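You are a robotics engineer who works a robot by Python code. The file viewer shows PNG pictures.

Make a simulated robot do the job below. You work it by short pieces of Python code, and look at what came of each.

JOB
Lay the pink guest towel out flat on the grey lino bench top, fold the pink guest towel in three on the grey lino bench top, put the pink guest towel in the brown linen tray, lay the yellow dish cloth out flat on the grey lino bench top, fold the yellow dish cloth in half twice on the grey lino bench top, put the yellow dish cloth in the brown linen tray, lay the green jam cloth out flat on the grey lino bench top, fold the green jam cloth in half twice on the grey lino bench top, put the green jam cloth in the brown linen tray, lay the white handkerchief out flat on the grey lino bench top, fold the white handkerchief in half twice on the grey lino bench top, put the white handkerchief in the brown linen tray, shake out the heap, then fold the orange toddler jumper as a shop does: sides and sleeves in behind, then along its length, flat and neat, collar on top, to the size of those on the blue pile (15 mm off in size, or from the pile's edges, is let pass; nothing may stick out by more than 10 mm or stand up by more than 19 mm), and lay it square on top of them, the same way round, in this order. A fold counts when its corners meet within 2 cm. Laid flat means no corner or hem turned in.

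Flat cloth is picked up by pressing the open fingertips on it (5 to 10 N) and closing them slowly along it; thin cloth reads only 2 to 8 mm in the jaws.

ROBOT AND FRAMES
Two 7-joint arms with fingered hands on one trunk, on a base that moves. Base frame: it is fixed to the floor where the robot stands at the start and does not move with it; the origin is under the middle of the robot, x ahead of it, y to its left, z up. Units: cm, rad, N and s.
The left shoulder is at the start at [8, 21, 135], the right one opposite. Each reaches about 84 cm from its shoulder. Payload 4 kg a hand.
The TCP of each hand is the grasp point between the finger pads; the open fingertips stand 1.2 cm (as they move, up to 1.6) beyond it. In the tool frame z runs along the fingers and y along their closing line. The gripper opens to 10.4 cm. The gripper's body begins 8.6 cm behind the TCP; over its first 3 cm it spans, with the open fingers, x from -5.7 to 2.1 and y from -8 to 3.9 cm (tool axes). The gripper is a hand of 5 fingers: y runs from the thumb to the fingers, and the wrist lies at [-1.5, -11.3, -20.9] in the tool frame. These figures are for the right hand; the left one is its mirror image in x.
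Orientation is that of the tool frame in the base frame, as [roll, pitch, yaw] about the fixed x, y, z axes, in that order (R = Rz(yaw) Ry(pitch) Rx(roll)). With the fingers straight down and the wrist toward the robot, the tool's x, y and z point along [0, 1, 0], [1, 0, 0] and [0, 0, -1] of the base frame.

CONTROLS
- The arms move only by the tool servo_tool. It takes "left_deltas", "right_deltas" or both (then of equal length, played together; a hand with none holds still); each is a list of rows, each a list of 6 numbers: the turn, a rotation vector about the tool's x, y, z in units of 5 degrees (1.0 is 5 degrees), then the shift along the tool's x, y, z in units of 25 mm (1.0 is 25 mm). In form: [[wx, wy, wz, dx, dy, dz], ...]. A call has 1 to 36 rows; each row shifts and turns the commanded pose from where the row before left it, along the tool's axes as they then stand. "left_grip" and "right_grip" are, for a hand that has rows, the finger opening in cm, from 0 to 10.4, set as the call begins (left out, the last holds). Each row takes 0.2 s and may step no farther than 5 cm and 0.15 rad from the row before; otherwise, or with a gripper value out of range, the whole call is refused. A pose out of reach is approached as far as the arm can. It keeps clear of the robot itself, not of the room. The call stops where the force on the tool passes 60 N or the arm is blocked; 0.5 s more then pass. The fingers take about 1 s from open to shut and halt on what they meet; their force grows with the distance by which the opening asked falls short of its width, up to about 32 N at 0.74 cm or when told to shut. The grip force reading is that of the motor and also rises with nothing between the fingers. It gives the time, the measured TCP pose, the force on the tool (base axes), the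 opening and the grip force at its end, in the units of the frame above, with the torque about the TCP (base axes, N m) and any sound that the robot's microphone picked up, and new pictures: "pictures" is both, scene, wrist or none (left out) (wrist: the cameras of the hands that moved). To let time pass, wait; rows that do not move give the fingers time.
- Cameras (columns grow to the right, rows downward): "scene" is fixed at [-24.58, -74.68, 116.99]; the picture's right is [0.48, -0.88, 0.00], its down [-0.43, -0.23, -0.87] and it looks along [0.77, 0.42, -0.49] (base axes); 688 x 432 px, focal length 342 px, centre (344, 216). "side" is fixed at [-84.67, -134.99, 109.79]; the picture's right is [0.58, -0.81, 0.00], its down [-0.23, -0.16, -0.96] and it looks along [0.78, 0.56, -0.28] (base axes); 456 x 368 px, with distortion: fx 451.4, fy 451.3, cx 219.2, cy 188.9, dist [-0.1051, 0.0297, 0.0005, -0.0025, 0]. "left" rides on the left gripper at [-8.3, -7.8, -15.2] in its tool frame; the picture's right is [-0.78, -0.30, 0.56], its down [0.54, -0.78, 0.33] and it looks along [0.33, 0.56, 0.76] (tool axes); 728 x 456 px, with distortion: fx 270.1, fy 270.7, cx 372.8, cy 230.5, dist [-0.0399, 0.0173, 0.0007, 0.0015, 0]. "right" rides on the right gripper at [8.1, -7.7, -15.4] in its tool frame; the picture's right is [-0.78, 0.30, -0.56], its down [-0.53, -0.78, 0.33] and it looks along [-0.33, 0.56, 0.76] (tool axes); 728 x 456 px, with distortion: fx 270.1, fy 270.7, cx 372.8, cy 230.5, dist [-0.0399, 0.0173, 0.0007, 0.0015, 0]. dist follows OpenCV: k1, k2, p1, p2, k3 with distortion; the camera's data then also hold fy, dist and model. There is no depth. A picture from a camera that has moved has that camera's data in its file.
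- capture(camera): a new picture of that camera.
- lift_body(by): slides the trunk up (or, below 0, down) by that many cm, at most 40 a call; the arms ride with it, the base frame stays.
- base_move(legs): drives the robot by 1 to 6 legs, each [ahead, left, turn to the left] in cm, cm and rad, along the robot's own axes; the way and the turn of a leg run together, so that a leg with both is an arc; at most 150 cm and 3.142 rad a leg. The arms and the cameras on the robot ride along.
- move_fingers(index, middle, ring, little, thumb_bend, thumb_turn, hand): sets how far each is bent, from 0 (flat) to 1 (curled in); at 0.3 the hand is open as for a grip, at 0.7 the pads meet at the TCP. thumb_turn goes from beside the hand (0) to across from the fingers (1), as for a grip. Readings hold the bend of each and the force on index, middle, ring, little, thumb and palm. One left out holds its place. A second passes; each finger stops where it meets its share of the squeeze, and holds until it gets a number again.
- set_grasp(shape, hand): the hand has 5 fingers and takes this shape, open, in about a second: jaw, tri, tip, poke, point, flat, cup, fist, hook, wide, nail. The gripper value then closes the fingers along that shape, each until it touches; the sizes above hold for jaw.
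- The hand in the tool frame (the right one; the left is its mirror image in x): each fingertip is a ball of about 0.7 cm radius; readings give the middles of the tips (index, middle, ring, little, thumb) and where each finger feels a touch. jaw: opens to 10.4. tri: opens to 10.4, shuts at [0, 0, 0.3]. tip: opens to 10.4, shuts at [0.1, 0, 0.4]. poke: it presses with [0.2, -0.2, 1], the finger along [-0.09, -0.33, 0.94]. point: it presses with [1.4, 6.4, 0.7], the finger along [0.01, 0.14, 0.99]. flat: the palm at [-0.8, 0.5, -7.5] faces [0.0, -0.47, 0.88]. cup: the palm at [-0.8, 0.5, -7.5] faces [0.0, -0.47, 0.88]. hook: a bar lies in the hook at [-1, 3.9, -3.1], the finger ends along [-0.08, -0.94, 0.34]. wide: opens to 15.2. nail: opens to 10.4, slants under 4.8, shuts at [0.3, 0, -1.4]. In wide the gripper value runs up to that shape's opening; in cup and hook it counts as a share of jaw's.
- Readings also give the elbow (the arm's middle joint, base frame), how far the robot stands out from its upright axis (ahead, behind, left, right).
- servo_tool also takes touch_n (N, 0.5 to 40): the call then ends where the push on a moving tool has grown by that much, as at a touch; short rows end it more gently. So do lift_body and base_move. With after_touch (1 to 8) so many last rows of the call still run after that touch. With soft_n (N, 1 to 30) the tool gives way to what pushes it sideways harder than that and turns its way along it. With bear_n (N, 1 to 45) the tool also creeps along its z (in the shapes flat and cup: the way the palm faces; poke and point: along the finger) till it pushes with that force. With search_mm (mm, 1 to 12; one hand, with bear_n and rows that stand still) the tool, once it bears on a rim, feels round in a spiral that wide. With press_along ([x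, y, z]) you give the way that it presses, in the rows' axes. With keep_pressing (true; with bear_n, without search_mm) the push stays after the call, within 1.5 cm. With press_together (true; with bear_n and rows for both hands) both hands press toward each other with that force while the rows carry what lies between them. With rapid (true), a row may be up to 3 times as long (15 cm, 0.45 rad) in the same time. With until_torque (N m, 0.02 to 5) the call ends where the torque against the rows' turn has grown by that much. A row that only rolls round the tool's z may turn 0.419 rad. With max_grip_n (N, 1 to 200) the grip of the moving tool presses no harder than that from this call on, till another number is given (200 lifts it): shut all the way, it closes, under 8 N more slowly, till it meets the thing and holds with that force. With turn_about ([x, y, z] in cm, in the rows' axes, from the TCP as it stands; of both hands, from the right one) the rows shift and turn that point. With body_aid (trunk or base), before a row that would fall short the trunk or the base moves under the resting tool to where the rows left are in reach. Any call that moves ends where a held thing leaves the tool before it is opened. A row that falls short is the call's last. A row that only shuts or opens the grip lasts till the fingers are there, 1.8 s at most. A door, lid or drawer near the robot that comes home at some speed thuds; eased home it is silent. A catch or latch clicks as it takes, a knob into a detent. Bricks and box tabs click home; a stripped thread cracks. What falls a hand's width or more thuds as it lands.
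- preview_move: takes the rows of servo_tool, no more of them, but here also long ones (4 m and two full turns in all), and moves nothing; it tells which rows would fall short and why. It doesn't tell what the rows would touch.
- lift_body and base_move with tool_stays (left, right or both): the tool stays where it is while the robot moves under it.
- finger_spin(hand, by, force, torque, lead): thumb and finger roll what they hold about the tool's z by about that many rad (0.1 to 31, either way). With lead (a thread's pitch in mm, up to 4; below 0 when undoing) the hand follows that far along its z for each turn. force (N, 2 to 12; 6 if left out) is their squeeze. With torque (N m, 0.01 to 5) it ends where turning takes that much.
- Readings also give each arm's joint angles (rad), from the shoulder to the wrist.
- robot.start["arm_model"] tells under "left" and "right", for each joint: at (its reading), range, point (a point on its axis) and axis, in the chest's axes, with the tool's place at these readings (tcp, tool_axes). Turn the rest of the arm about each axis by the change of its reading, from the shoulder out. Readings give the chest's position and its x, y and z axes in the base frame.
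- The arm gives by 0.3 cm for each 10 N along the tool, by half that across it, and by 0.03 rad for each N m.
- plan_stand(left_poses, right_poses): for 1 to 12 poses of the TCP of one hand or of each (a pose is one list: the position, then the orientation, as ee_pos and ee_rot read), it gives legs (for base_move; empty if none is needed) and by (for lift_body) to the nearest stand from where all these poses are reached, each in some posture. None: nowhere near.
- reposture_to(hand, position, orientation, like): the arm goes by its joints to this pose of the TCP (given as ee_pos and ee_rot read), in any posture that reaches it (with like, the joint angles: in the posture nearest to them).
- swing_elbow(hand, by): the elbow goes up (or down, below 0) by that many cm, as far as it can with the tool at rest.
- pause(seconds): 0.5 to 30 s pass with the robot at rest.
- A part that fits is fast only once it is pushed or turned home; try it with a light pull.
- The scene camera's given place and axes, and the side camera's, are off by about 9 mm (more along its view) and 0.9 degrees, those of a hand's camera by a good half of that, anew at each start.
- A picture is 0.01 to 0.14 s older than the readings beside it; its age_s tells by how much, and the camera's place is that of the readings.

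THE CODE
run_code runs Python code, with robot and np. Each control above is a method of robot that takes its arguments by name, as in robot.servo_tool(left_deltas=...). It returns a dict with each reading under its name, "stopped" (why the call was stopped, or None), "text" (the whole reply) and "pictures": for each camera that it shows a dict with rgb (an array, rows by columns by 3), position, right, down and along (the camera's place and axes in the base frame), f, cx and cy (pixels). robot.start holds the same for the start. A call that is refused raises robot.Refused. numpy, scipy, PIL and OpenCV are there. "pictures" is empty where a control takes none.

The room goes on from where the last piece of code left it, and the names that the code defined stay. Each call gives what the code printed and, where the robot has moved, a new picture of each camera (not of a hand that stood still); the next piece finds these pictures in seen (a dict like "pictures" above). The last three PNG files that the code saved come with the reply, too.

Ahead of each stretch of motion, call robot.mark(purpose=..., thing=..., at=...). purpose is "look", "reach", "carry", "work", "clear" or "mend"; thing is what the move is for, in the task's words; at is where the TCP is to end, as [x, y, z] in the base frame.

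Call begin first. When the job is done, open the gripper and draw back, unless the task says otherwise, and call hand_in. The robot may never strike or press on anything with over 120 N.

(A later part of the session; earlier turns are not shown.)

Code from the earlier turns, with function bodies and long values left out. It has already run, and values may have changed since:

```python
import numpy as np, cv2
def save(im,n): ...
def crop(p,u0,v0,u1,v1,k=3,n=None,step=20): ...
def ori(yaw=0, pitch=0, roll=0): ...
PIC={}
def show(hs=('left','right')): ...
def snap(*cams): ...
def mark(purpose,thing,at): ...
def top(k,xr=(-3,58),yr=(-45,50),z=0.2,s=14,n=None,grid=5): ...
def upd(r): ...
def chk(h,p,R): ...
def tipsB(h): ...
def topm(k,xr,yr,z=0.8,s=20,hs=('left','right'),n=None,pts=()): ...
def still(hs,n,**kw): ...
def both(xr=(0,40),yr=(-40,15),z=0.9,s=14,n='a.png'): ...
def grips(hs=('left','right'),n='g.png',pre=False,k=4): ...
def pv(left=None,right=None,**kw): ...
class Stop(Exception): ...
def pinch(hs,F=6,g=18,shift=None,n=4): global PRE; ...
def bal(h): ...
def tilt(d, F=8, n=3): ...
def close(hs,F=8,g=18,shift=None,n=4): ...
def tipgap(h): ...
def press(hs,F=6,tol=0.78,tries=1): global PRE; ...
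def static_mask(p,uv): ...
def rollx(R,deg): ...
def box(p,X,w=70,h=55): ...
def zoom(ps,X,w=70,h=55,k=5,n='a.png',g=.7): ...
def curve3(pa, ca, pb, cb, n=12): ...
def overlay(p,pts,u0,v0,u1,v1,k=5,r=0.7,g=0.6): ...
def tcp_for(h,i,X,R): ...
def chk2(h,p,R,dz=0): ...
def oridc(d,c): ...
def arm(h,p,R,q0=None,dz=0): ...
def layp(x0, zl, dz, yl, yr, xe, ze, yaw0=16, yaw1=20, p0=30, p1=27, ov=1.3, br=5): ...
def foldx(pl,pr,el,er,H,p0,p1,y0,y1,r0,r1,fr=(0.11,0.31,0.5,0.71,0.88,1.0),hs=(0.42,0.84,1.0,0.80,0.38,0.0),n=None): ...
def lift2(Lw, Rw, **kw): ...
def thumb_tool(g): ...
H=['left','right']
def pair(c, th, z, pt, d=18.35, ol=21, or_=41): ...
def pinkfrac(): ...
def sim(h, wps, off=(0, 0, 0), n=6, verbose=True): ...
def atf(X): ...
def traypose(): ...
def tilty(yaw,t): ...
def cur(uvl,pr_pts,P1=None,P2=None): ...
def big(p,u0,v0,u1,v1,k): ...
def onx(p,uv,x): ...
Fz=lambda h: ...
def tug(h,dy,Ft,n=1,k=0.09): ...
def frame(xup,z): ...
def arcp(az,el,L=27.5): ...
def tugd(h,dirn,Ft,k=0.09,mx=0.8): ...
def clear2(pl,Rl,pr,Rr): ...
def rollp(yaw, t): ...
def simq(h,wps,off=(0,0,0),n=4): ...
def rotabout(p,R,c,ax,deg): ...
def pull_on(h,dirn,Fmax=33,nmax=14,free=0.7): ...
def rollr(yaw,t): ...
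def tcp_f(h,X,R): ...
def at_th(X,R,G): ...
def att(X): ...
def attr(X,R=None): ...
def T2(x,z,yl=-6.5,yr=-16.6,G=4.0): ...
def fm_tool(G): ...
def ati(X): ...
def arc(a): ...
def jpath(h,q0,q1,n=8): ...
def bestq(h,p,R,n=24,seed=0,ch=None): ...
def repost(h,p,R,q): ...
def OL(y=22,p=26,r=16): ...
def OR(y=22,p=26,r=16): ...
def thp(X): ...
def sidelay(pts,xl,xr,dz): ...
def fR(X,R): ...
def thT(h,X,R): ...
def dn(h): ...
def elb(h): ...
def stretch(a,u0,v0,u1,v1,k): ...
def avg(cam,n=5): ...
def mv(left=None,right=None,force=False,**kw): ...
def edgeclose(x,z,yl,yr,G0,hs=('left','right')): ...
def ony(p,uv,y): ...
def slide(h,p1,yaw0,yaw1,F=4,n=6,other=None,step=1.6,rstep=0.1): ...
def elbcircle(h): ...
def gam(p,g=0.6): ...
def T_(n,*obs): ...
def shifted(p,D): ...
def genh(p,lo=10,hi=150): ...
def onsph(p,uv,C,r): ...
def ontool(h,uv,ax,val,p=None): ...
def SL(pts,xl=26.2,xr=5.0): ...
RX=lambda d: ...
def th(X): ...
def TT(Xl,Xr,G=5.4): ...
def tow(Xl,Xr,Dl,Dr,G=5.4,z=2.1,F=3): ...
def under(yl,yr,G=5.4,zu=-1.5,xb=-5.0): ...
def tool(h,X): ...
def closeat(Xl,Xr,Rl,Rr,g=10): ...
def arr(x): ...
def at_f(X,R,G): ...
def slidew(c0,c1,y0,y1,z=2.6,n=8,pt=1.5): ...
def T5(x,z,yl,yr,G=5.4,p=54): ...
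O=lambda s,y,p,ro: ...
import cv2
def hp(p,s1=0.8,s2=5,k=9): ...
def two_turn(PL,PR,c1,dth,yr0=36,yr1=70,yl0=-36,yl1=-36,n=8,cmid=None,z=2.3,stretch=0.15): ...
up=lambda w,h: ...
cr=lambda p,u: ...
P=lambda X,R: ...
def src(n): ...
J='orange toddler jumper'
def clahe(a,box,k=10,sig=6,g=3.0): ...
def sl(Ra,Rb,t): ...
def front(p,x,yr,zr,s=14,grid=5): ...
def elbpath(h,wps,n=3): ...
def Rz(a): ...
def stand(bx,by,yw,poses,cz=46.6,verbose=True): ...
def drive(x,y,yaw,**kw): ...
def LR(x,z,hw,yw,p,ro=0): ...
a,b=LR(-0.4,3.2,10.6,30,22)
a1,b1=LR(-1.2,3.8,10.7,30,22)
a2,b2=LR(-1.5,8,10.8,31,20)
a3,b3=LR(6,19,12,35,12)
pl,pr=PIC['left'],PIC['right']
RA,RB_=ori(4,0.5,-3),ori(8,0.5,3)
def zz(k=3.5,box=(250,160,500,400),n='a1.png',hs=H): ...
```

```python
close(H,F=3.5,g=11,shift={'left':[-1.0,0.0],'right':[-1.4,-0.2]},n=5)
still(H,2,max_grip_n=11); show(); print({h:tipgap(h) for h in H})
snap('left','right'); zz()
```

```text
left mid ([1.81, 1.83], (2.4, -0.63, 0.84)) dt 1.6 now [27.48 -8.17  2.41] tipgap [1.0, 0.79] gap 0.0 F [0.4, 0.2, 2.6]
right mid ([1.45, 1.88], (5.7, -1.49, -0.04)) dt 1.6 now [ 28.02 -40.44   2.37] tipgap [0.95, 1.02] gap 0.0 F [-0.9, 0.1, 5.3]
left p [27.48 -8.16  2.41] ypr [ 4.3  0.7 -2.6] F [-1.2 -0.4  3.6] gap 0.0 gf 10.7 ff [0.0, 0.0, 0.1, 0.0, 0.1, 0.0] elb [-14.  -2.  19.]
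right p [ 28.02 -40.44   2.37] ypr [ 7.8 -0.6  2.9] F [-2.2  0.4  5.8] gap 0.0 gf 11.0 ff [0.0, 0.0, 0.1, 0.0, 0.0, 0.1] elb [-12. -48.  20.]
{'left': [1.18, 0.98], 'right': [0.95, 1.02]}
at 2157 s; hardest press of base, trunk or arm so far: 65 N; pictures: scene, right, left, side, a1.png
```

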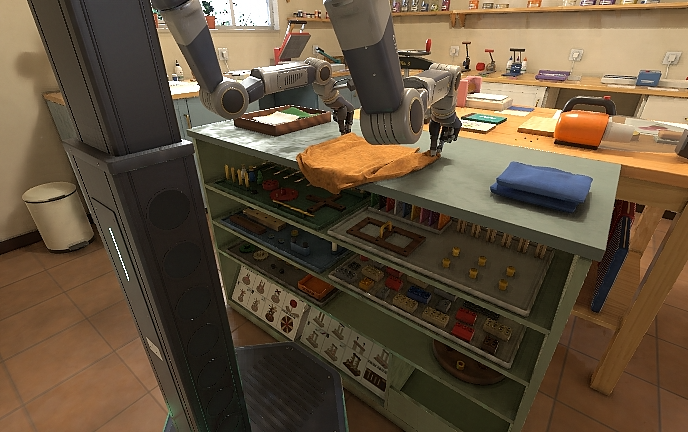

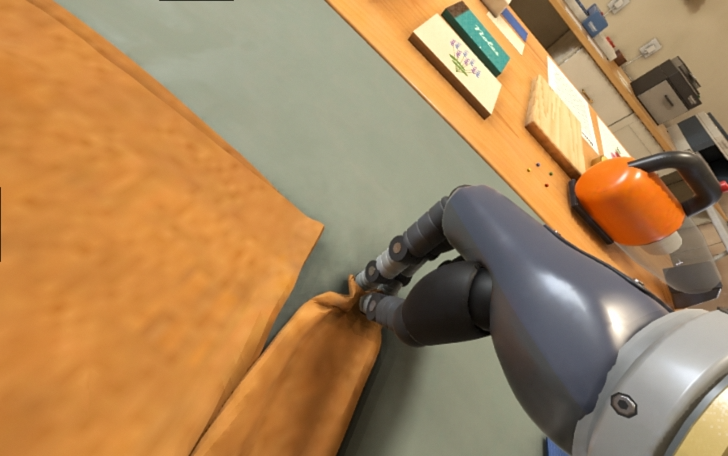

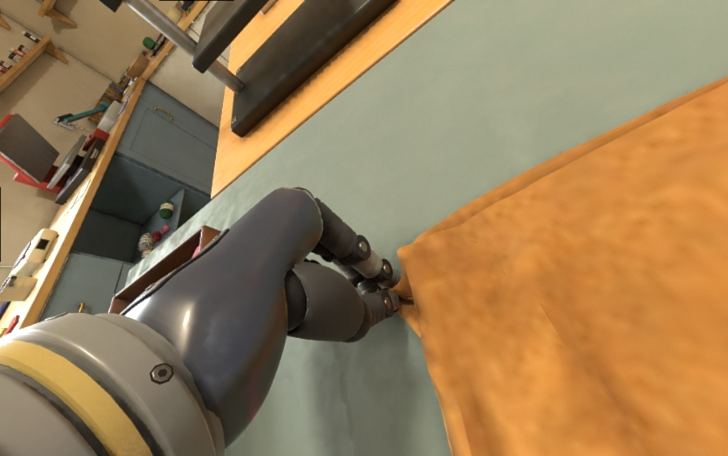

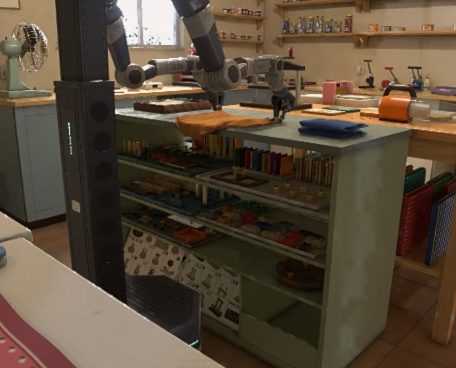

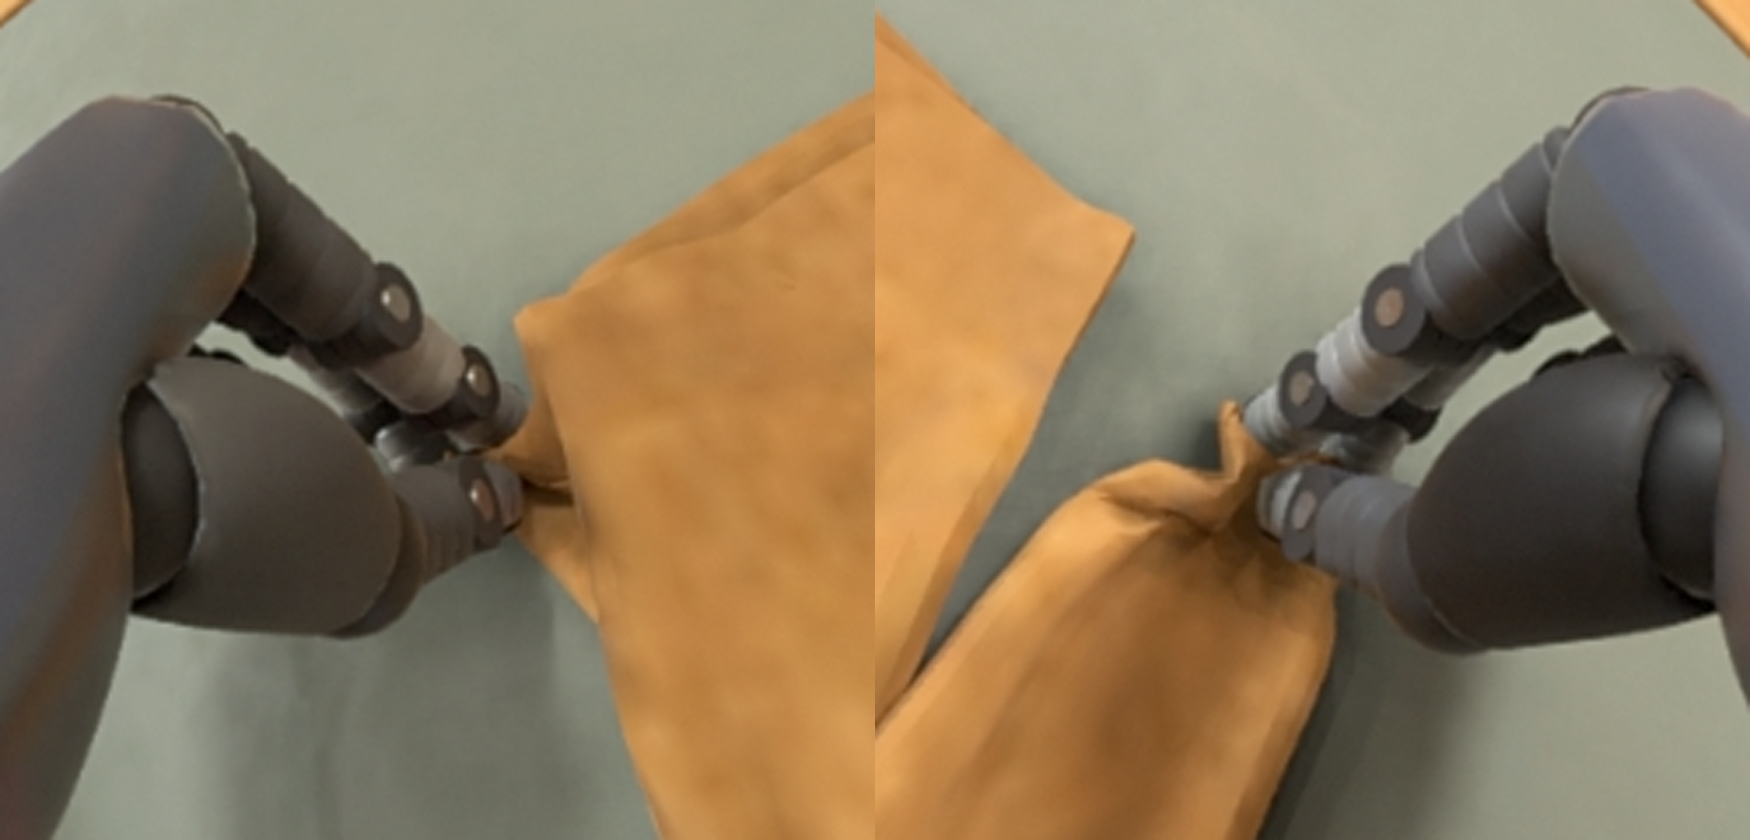

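```python
mark('work',J,[19,6,7.5])
mv(left=[([27.2,-6.5,3.6],ori(4,2,-3)),([25,-0.5,4.5],ori(0,2,-3)),([19.5,6,7.5],ori(-5,0,-3))],right=[([27.8,-41,3.8],ori(6,2,3)),([25.5,-46.5,4.7],ori(4,2,3)),([20.5,-52.5,7.5],ori(5,0,3))],step=1.8)
avg('left',3);avg('right',3);avg('scene',3);show()
save(np.hstack([top(c,(-8,38),(-58,12),z=1.0,s=14) for c in('left','right')]),'a1.png')
crop(PIC['scene'],260,90,520,210,k=7,n='b1.png')
```

```text
left p [19.47  6.02  7.42] ypr [-5.  -0.2 -3.2] F [-0.1 -0.7 -0.2] gap 0.0 gf 11.4 ff [0.0, 0.0, 0.0, 0.0, 0.0, 0.1] elb [-18.   1.  18.]
right p [ 20.5  -52.43   7.4 ] ypr [ 5.2 -0.1  2.8] F [-1.1  0.2 -0.3] gap 0.0 gf 11.2 ff [0.0, 0.0, 0.0, 0.1, 0.0, 0.0] elb [-18. -49.  18.]
at 2159 s; hardest press of base, trunk or arm so far: 65 N; pictures: scene, right, left, side, a1.png, b1.png
```

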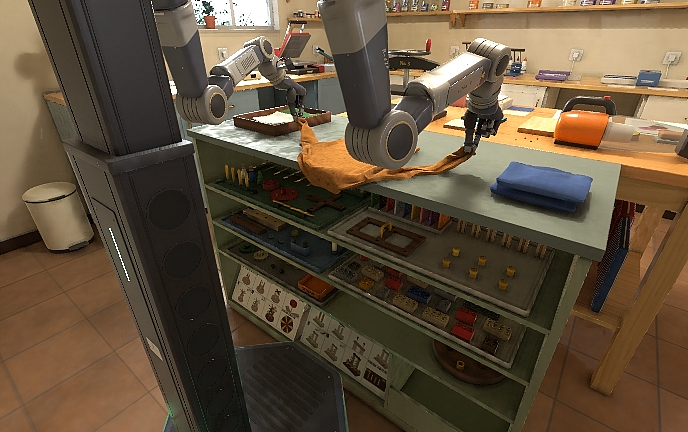

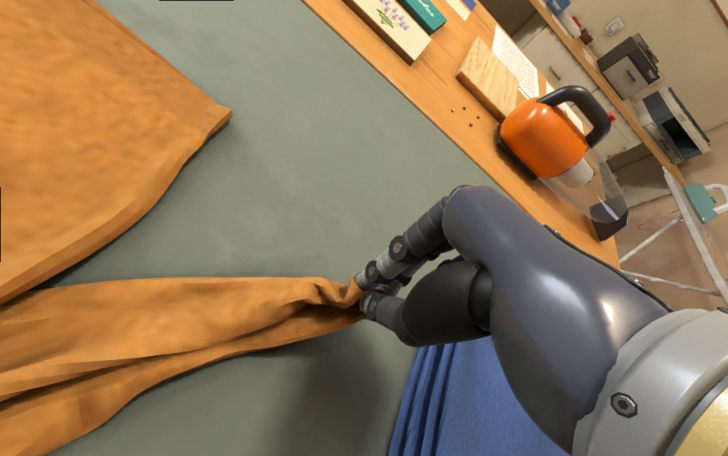

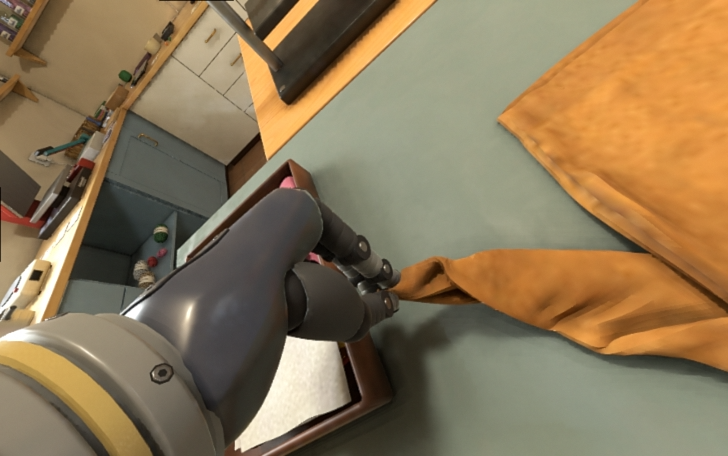

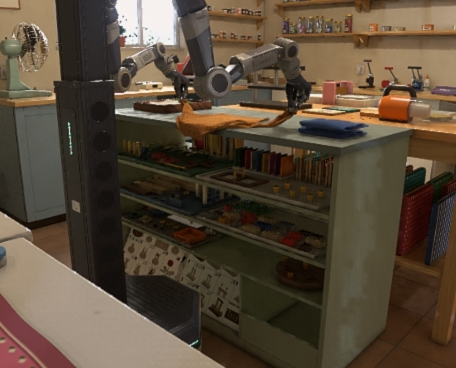

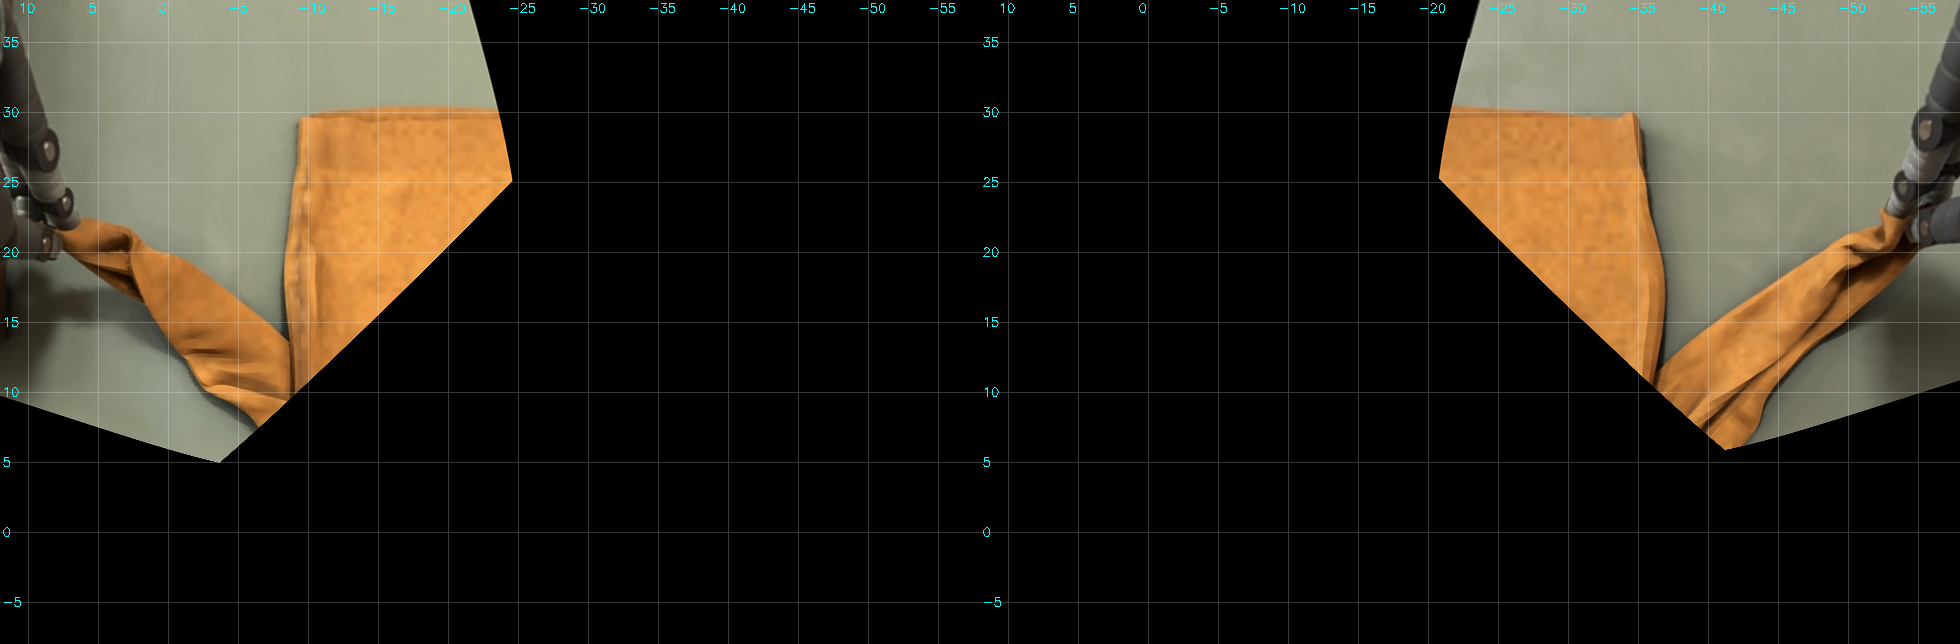

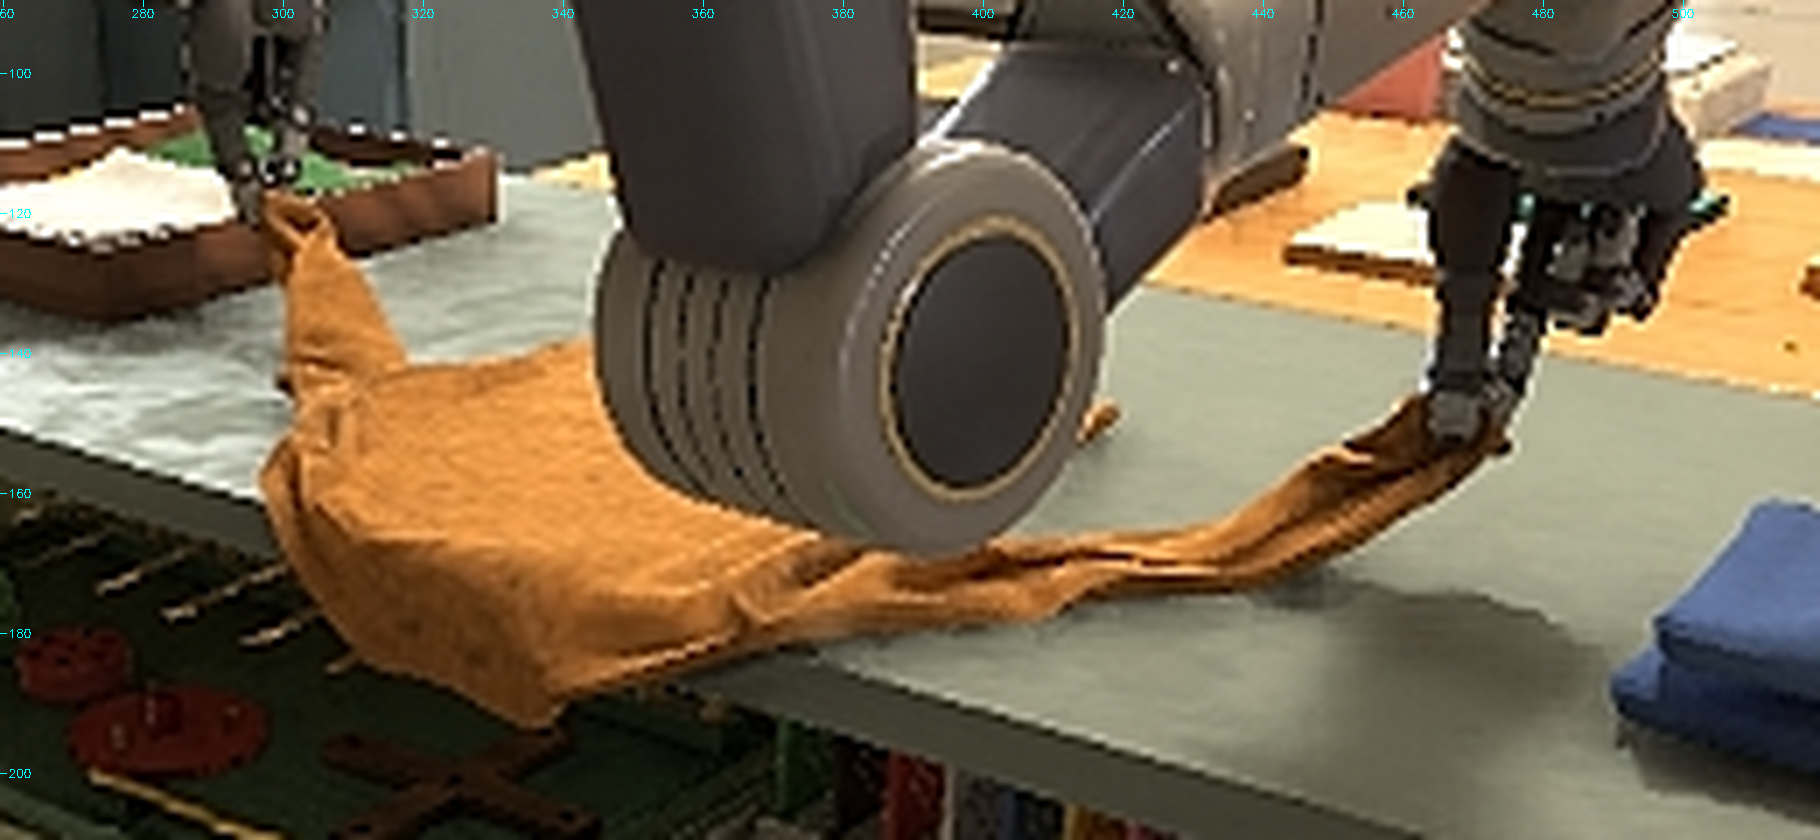

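```python
mark('work',J,[12,10.5,8])
mv(left=[([16,9,8.2],ori(-25,0,-3)),([11.5,11,8.2],ori(-48,0,-3))],right=[([17,-55,7.5],ori(25,0,3)),([12.5,-56.8,7.5],ori(48,0,3))],step=1.8)
avg('left',3);avg('right',3);avg('scene',3);show()
save(np.hstack([top(c,(-8,38),(-58,12),z=1.0,s=14) for c in('left','right')]),'a1.png')
crop(PIC['scene'],260,90,520,210,k=7,n='b1.png')
```

```text
left p [11.55 11.01  8.08] ypr [-48.1   0.2  -2.8] F [-0.2 -0.4 -0.1] gap 0.0 gf 11.3 ff [0.1, 0.1, 0.0, 0.0, 0.0, 0.0] elb [-17.   5.  19.]
right p [ 12.37 -56.82   7.61] ypr [47.9 -0.1  2.9] F [ 0.3 -0.2 -0.6] gap 0.0 gf 11.0 ff [0.0, 0.0, 0.0, 0.0, 0.0, 0.1] elb [-18. -53.  18.]
at 2161 s; hardest press of base, trunk or arm so far: 65 N; pictures: scene, right, left, side, a1.png, b1.png
```

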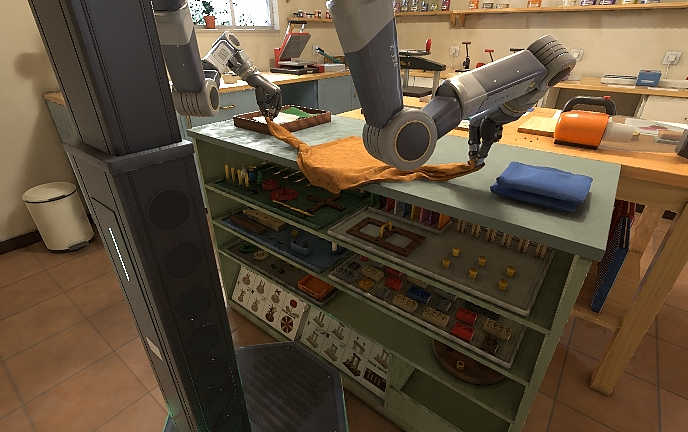

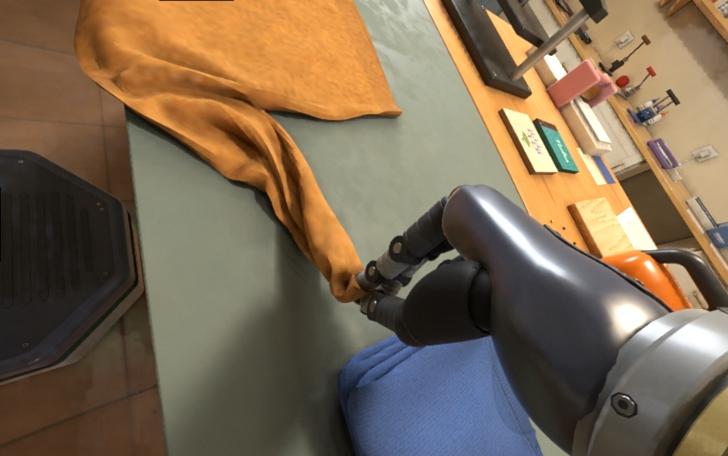

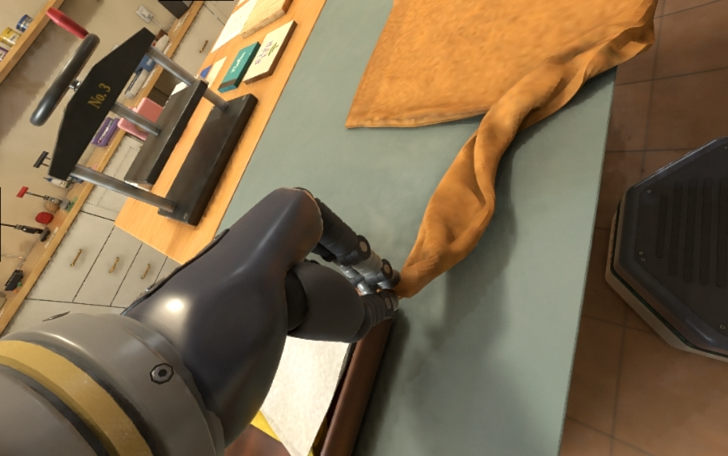

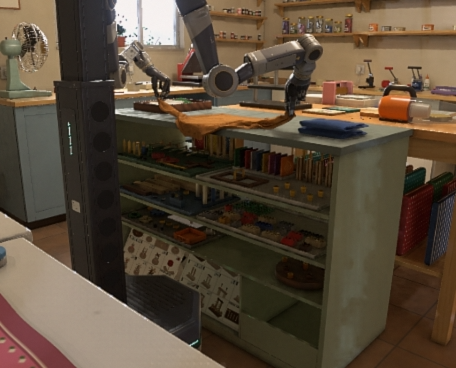

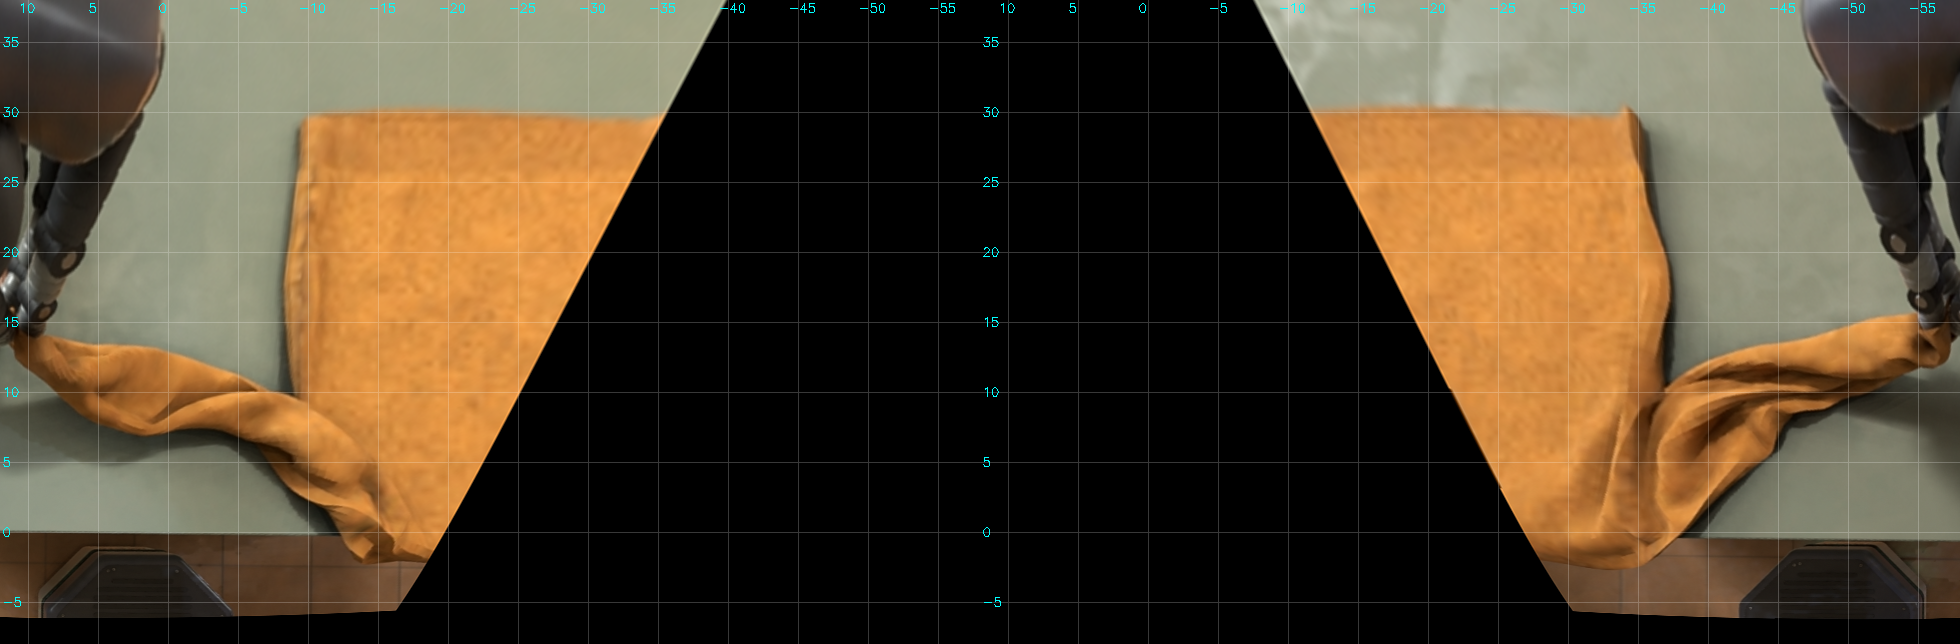

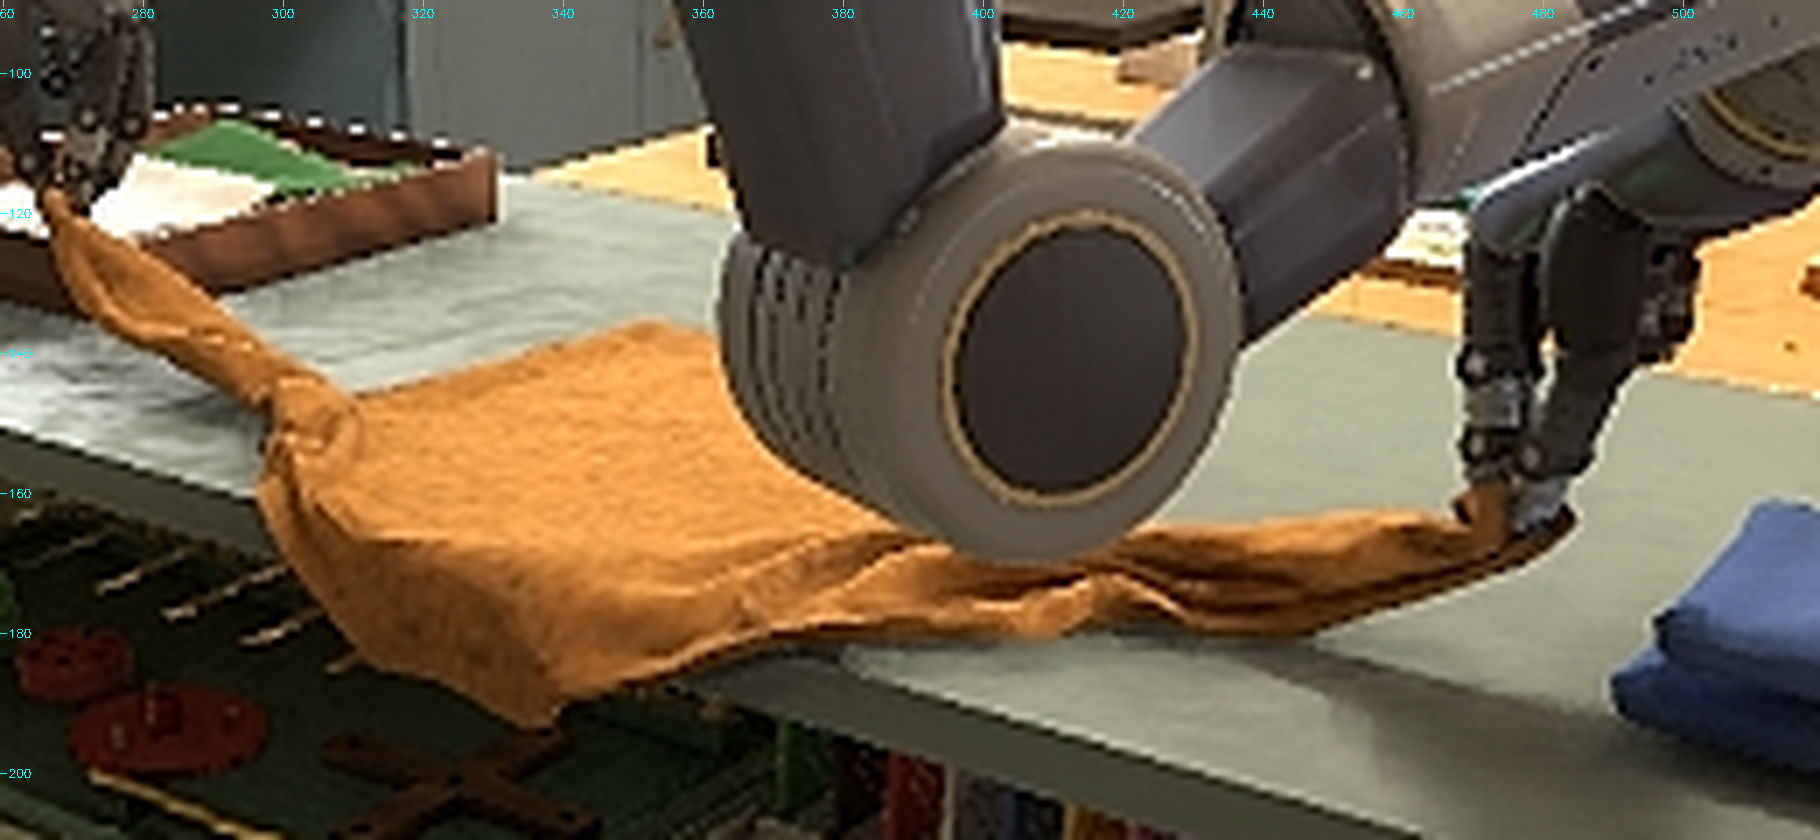

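```python
crop(gam(PIC['left'],.85),385,0,680,310,k=5,n='a1.png')
crop(gam(PIC['right'],.85),65,0,380,320,k=5,n='b1.png')
avg('side',6); crop(gam(PIC['side'],.8),150,90,310,150,k=10,n='c1.png')
```

```text
at 2161 s; hardest press of base, trunk or arm so far: 65 N; pictures: a1.png, b1.png, c1.png
```

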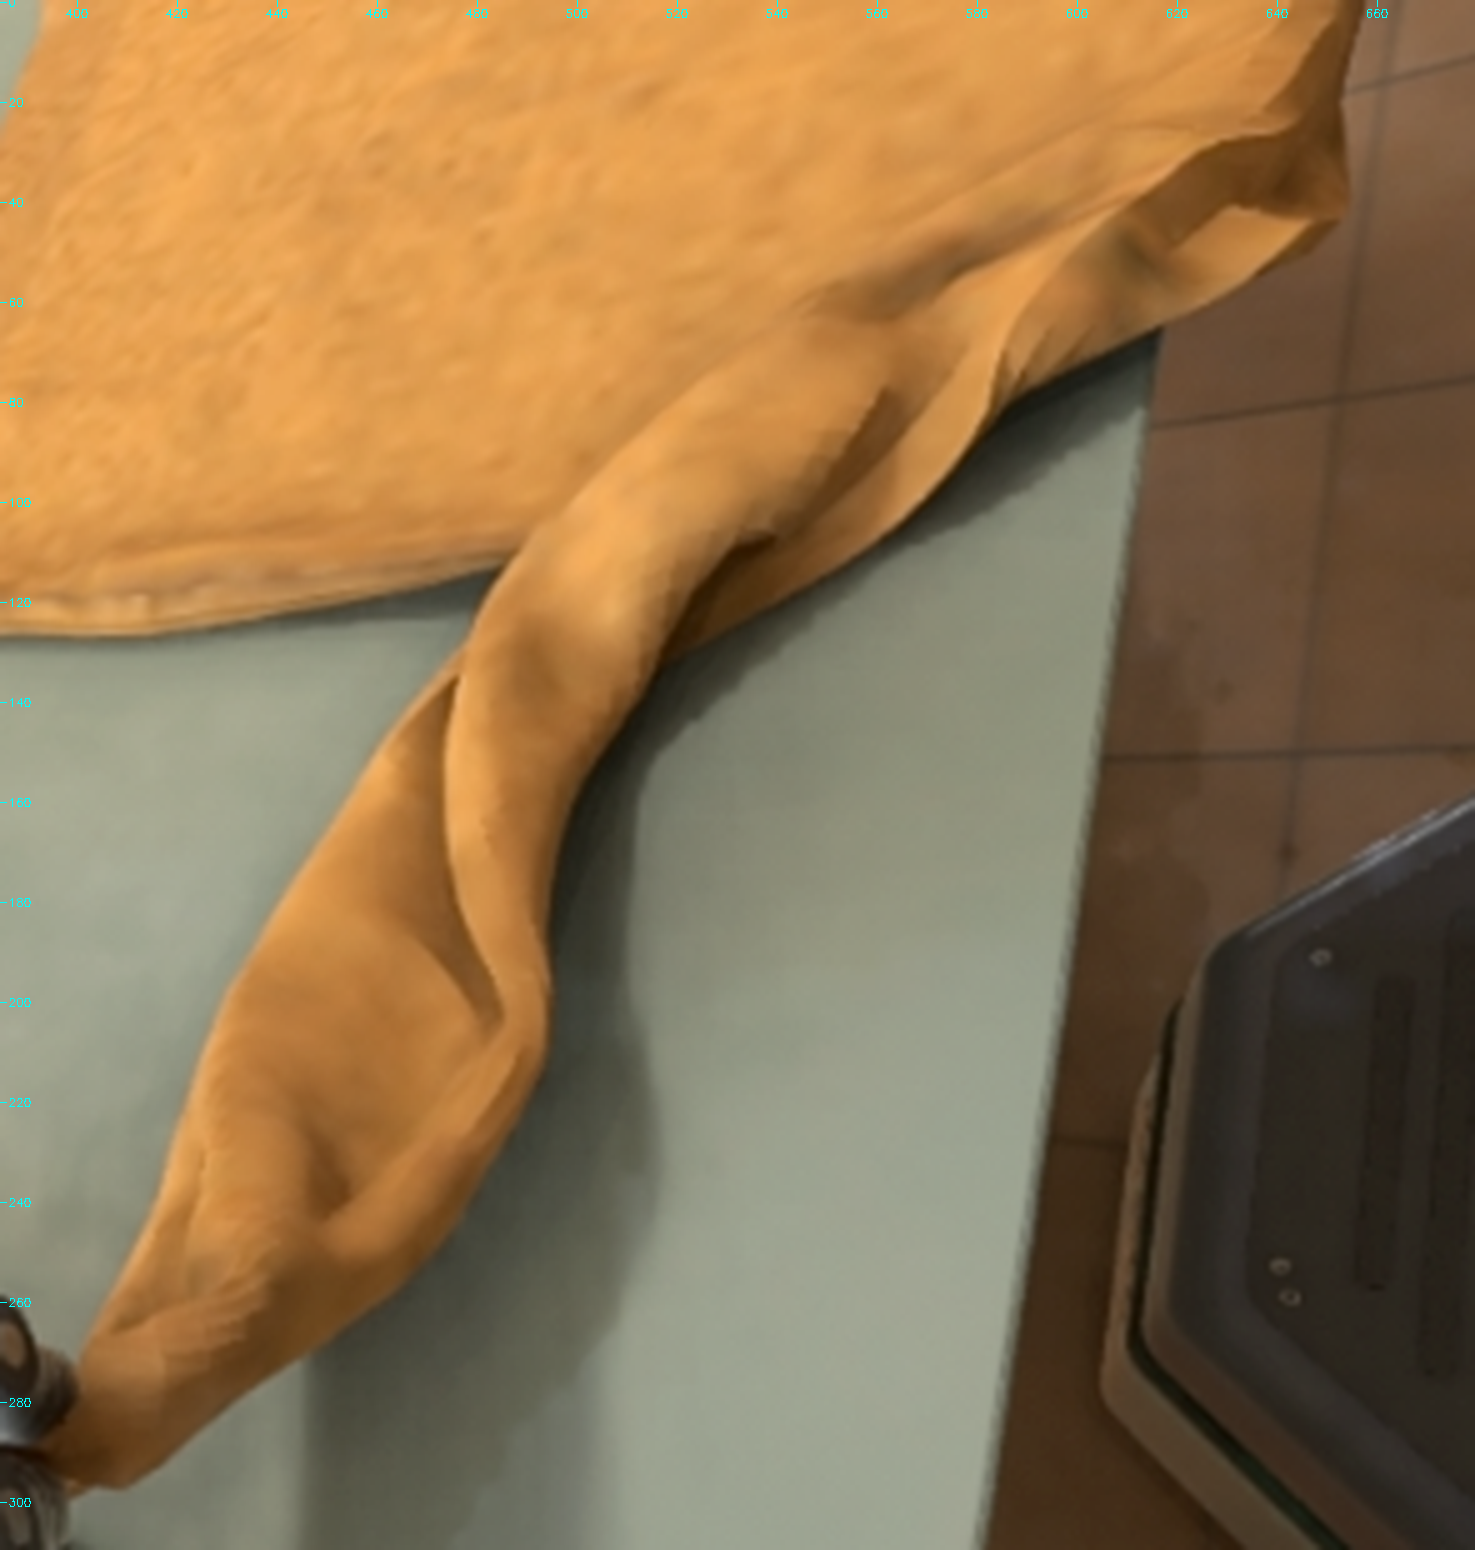

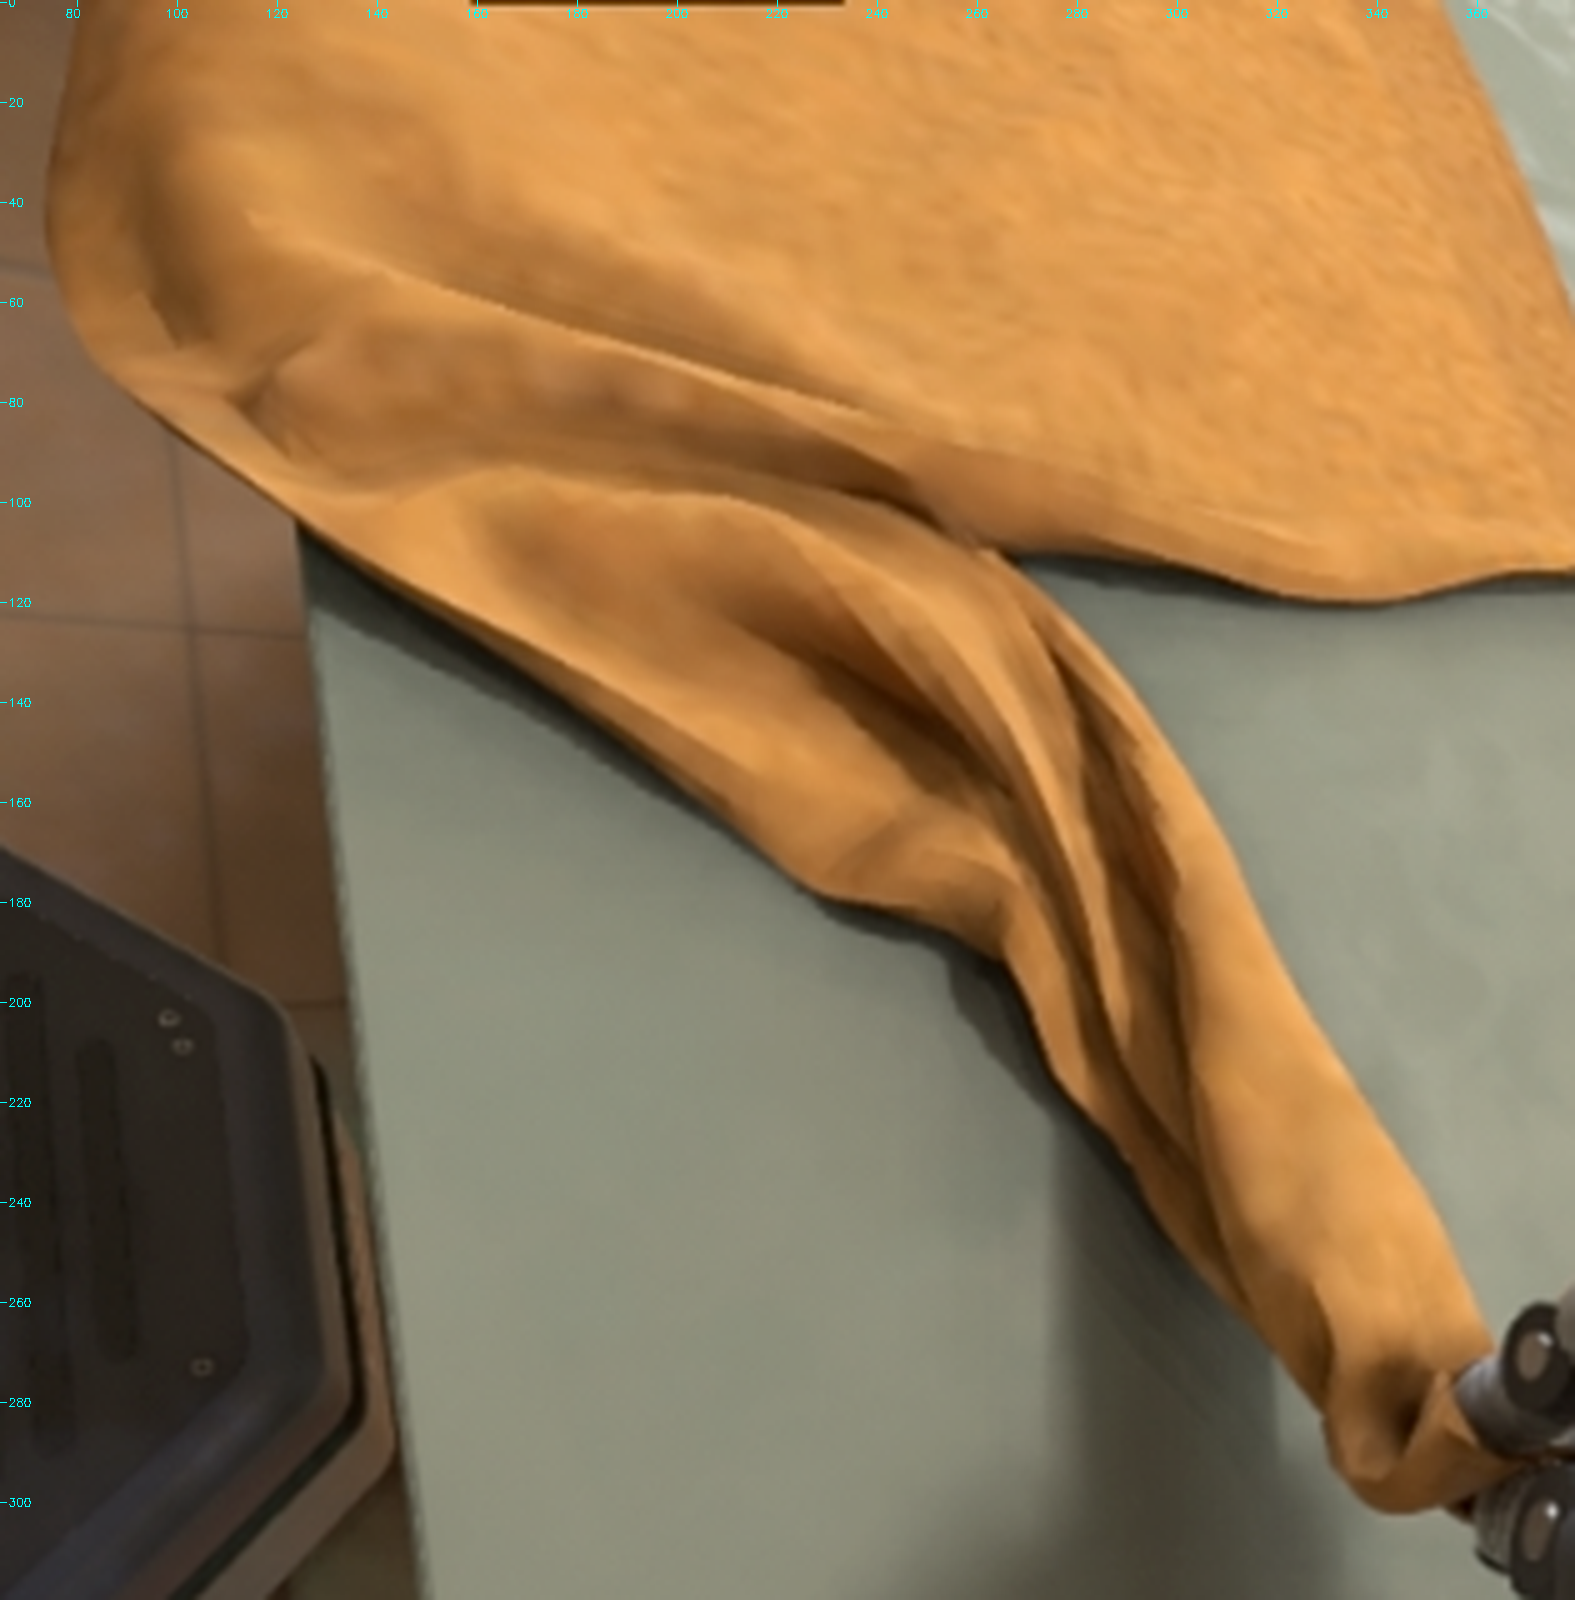

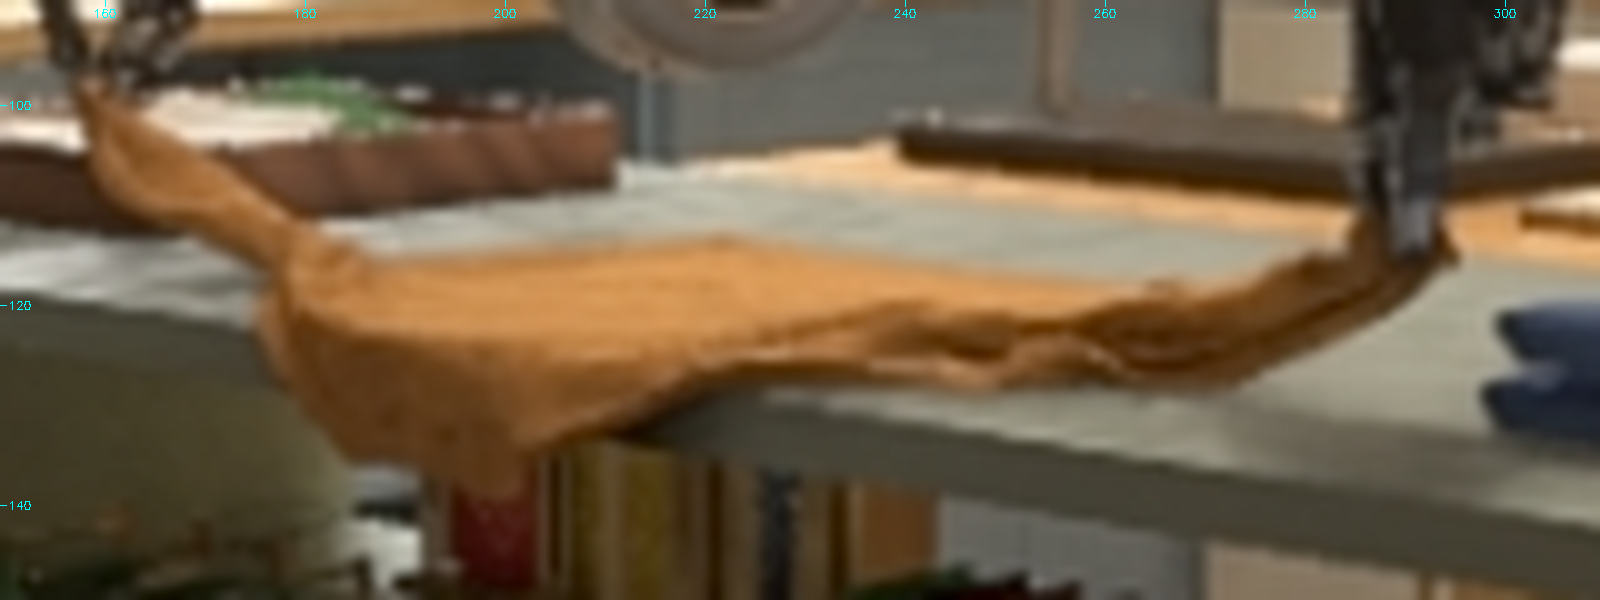

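```python
Wl=[([14,10.5,8.2],ori(0,0,-3)),([16.5,11,8.2],ori(52,0,-3))]; Wr=[([16,-56.5,7.3],ori(8,0,3)),([19,-57,7],ori(-35,0,3))]
mark('work',J,[16.5,11,8.2])
mv(left=Wl,right=Wr,step=1.8)
avg('left',3);avg('right',3);avg('scene',4);avg('side',4);show()
save(np.hstack([top(c,(-8,38),(-58,12),z=1.0,s=14) for c in('left','right')]),'a1.png')
crop(PIC['scene'],260,90,520,210,k=7,n='b1.png'); crop(gam(PIC['side'],.8),150,90,310,150,k=10,n='c1.png')
```

```text
left p [16.57 10.97  8.14] ypr [52.   0.1 -2.9] F [-0.1 -0.1 -0.7] gap 0.0 gf 10.6 ff [0.0, 0.0, 0.0, 0.1, 0.0, 0.0] elb [-20.  -1.  17.]
right p [ 19.17 -56.98   7.03] ypr [-35.    0.1   3.2] F [-0.2  0.9  0.9] gap 0.0 gf 11.1 ff [0.1, 0.0, 0.1, 0.1, 0.1, 0.0] elb [-20. -48.  17.]
at 2165 s; hardest press of base, trunk or arm so far: 65 N; pictures: scene, right, left, side, a1.png, b1.png, c1.png
```

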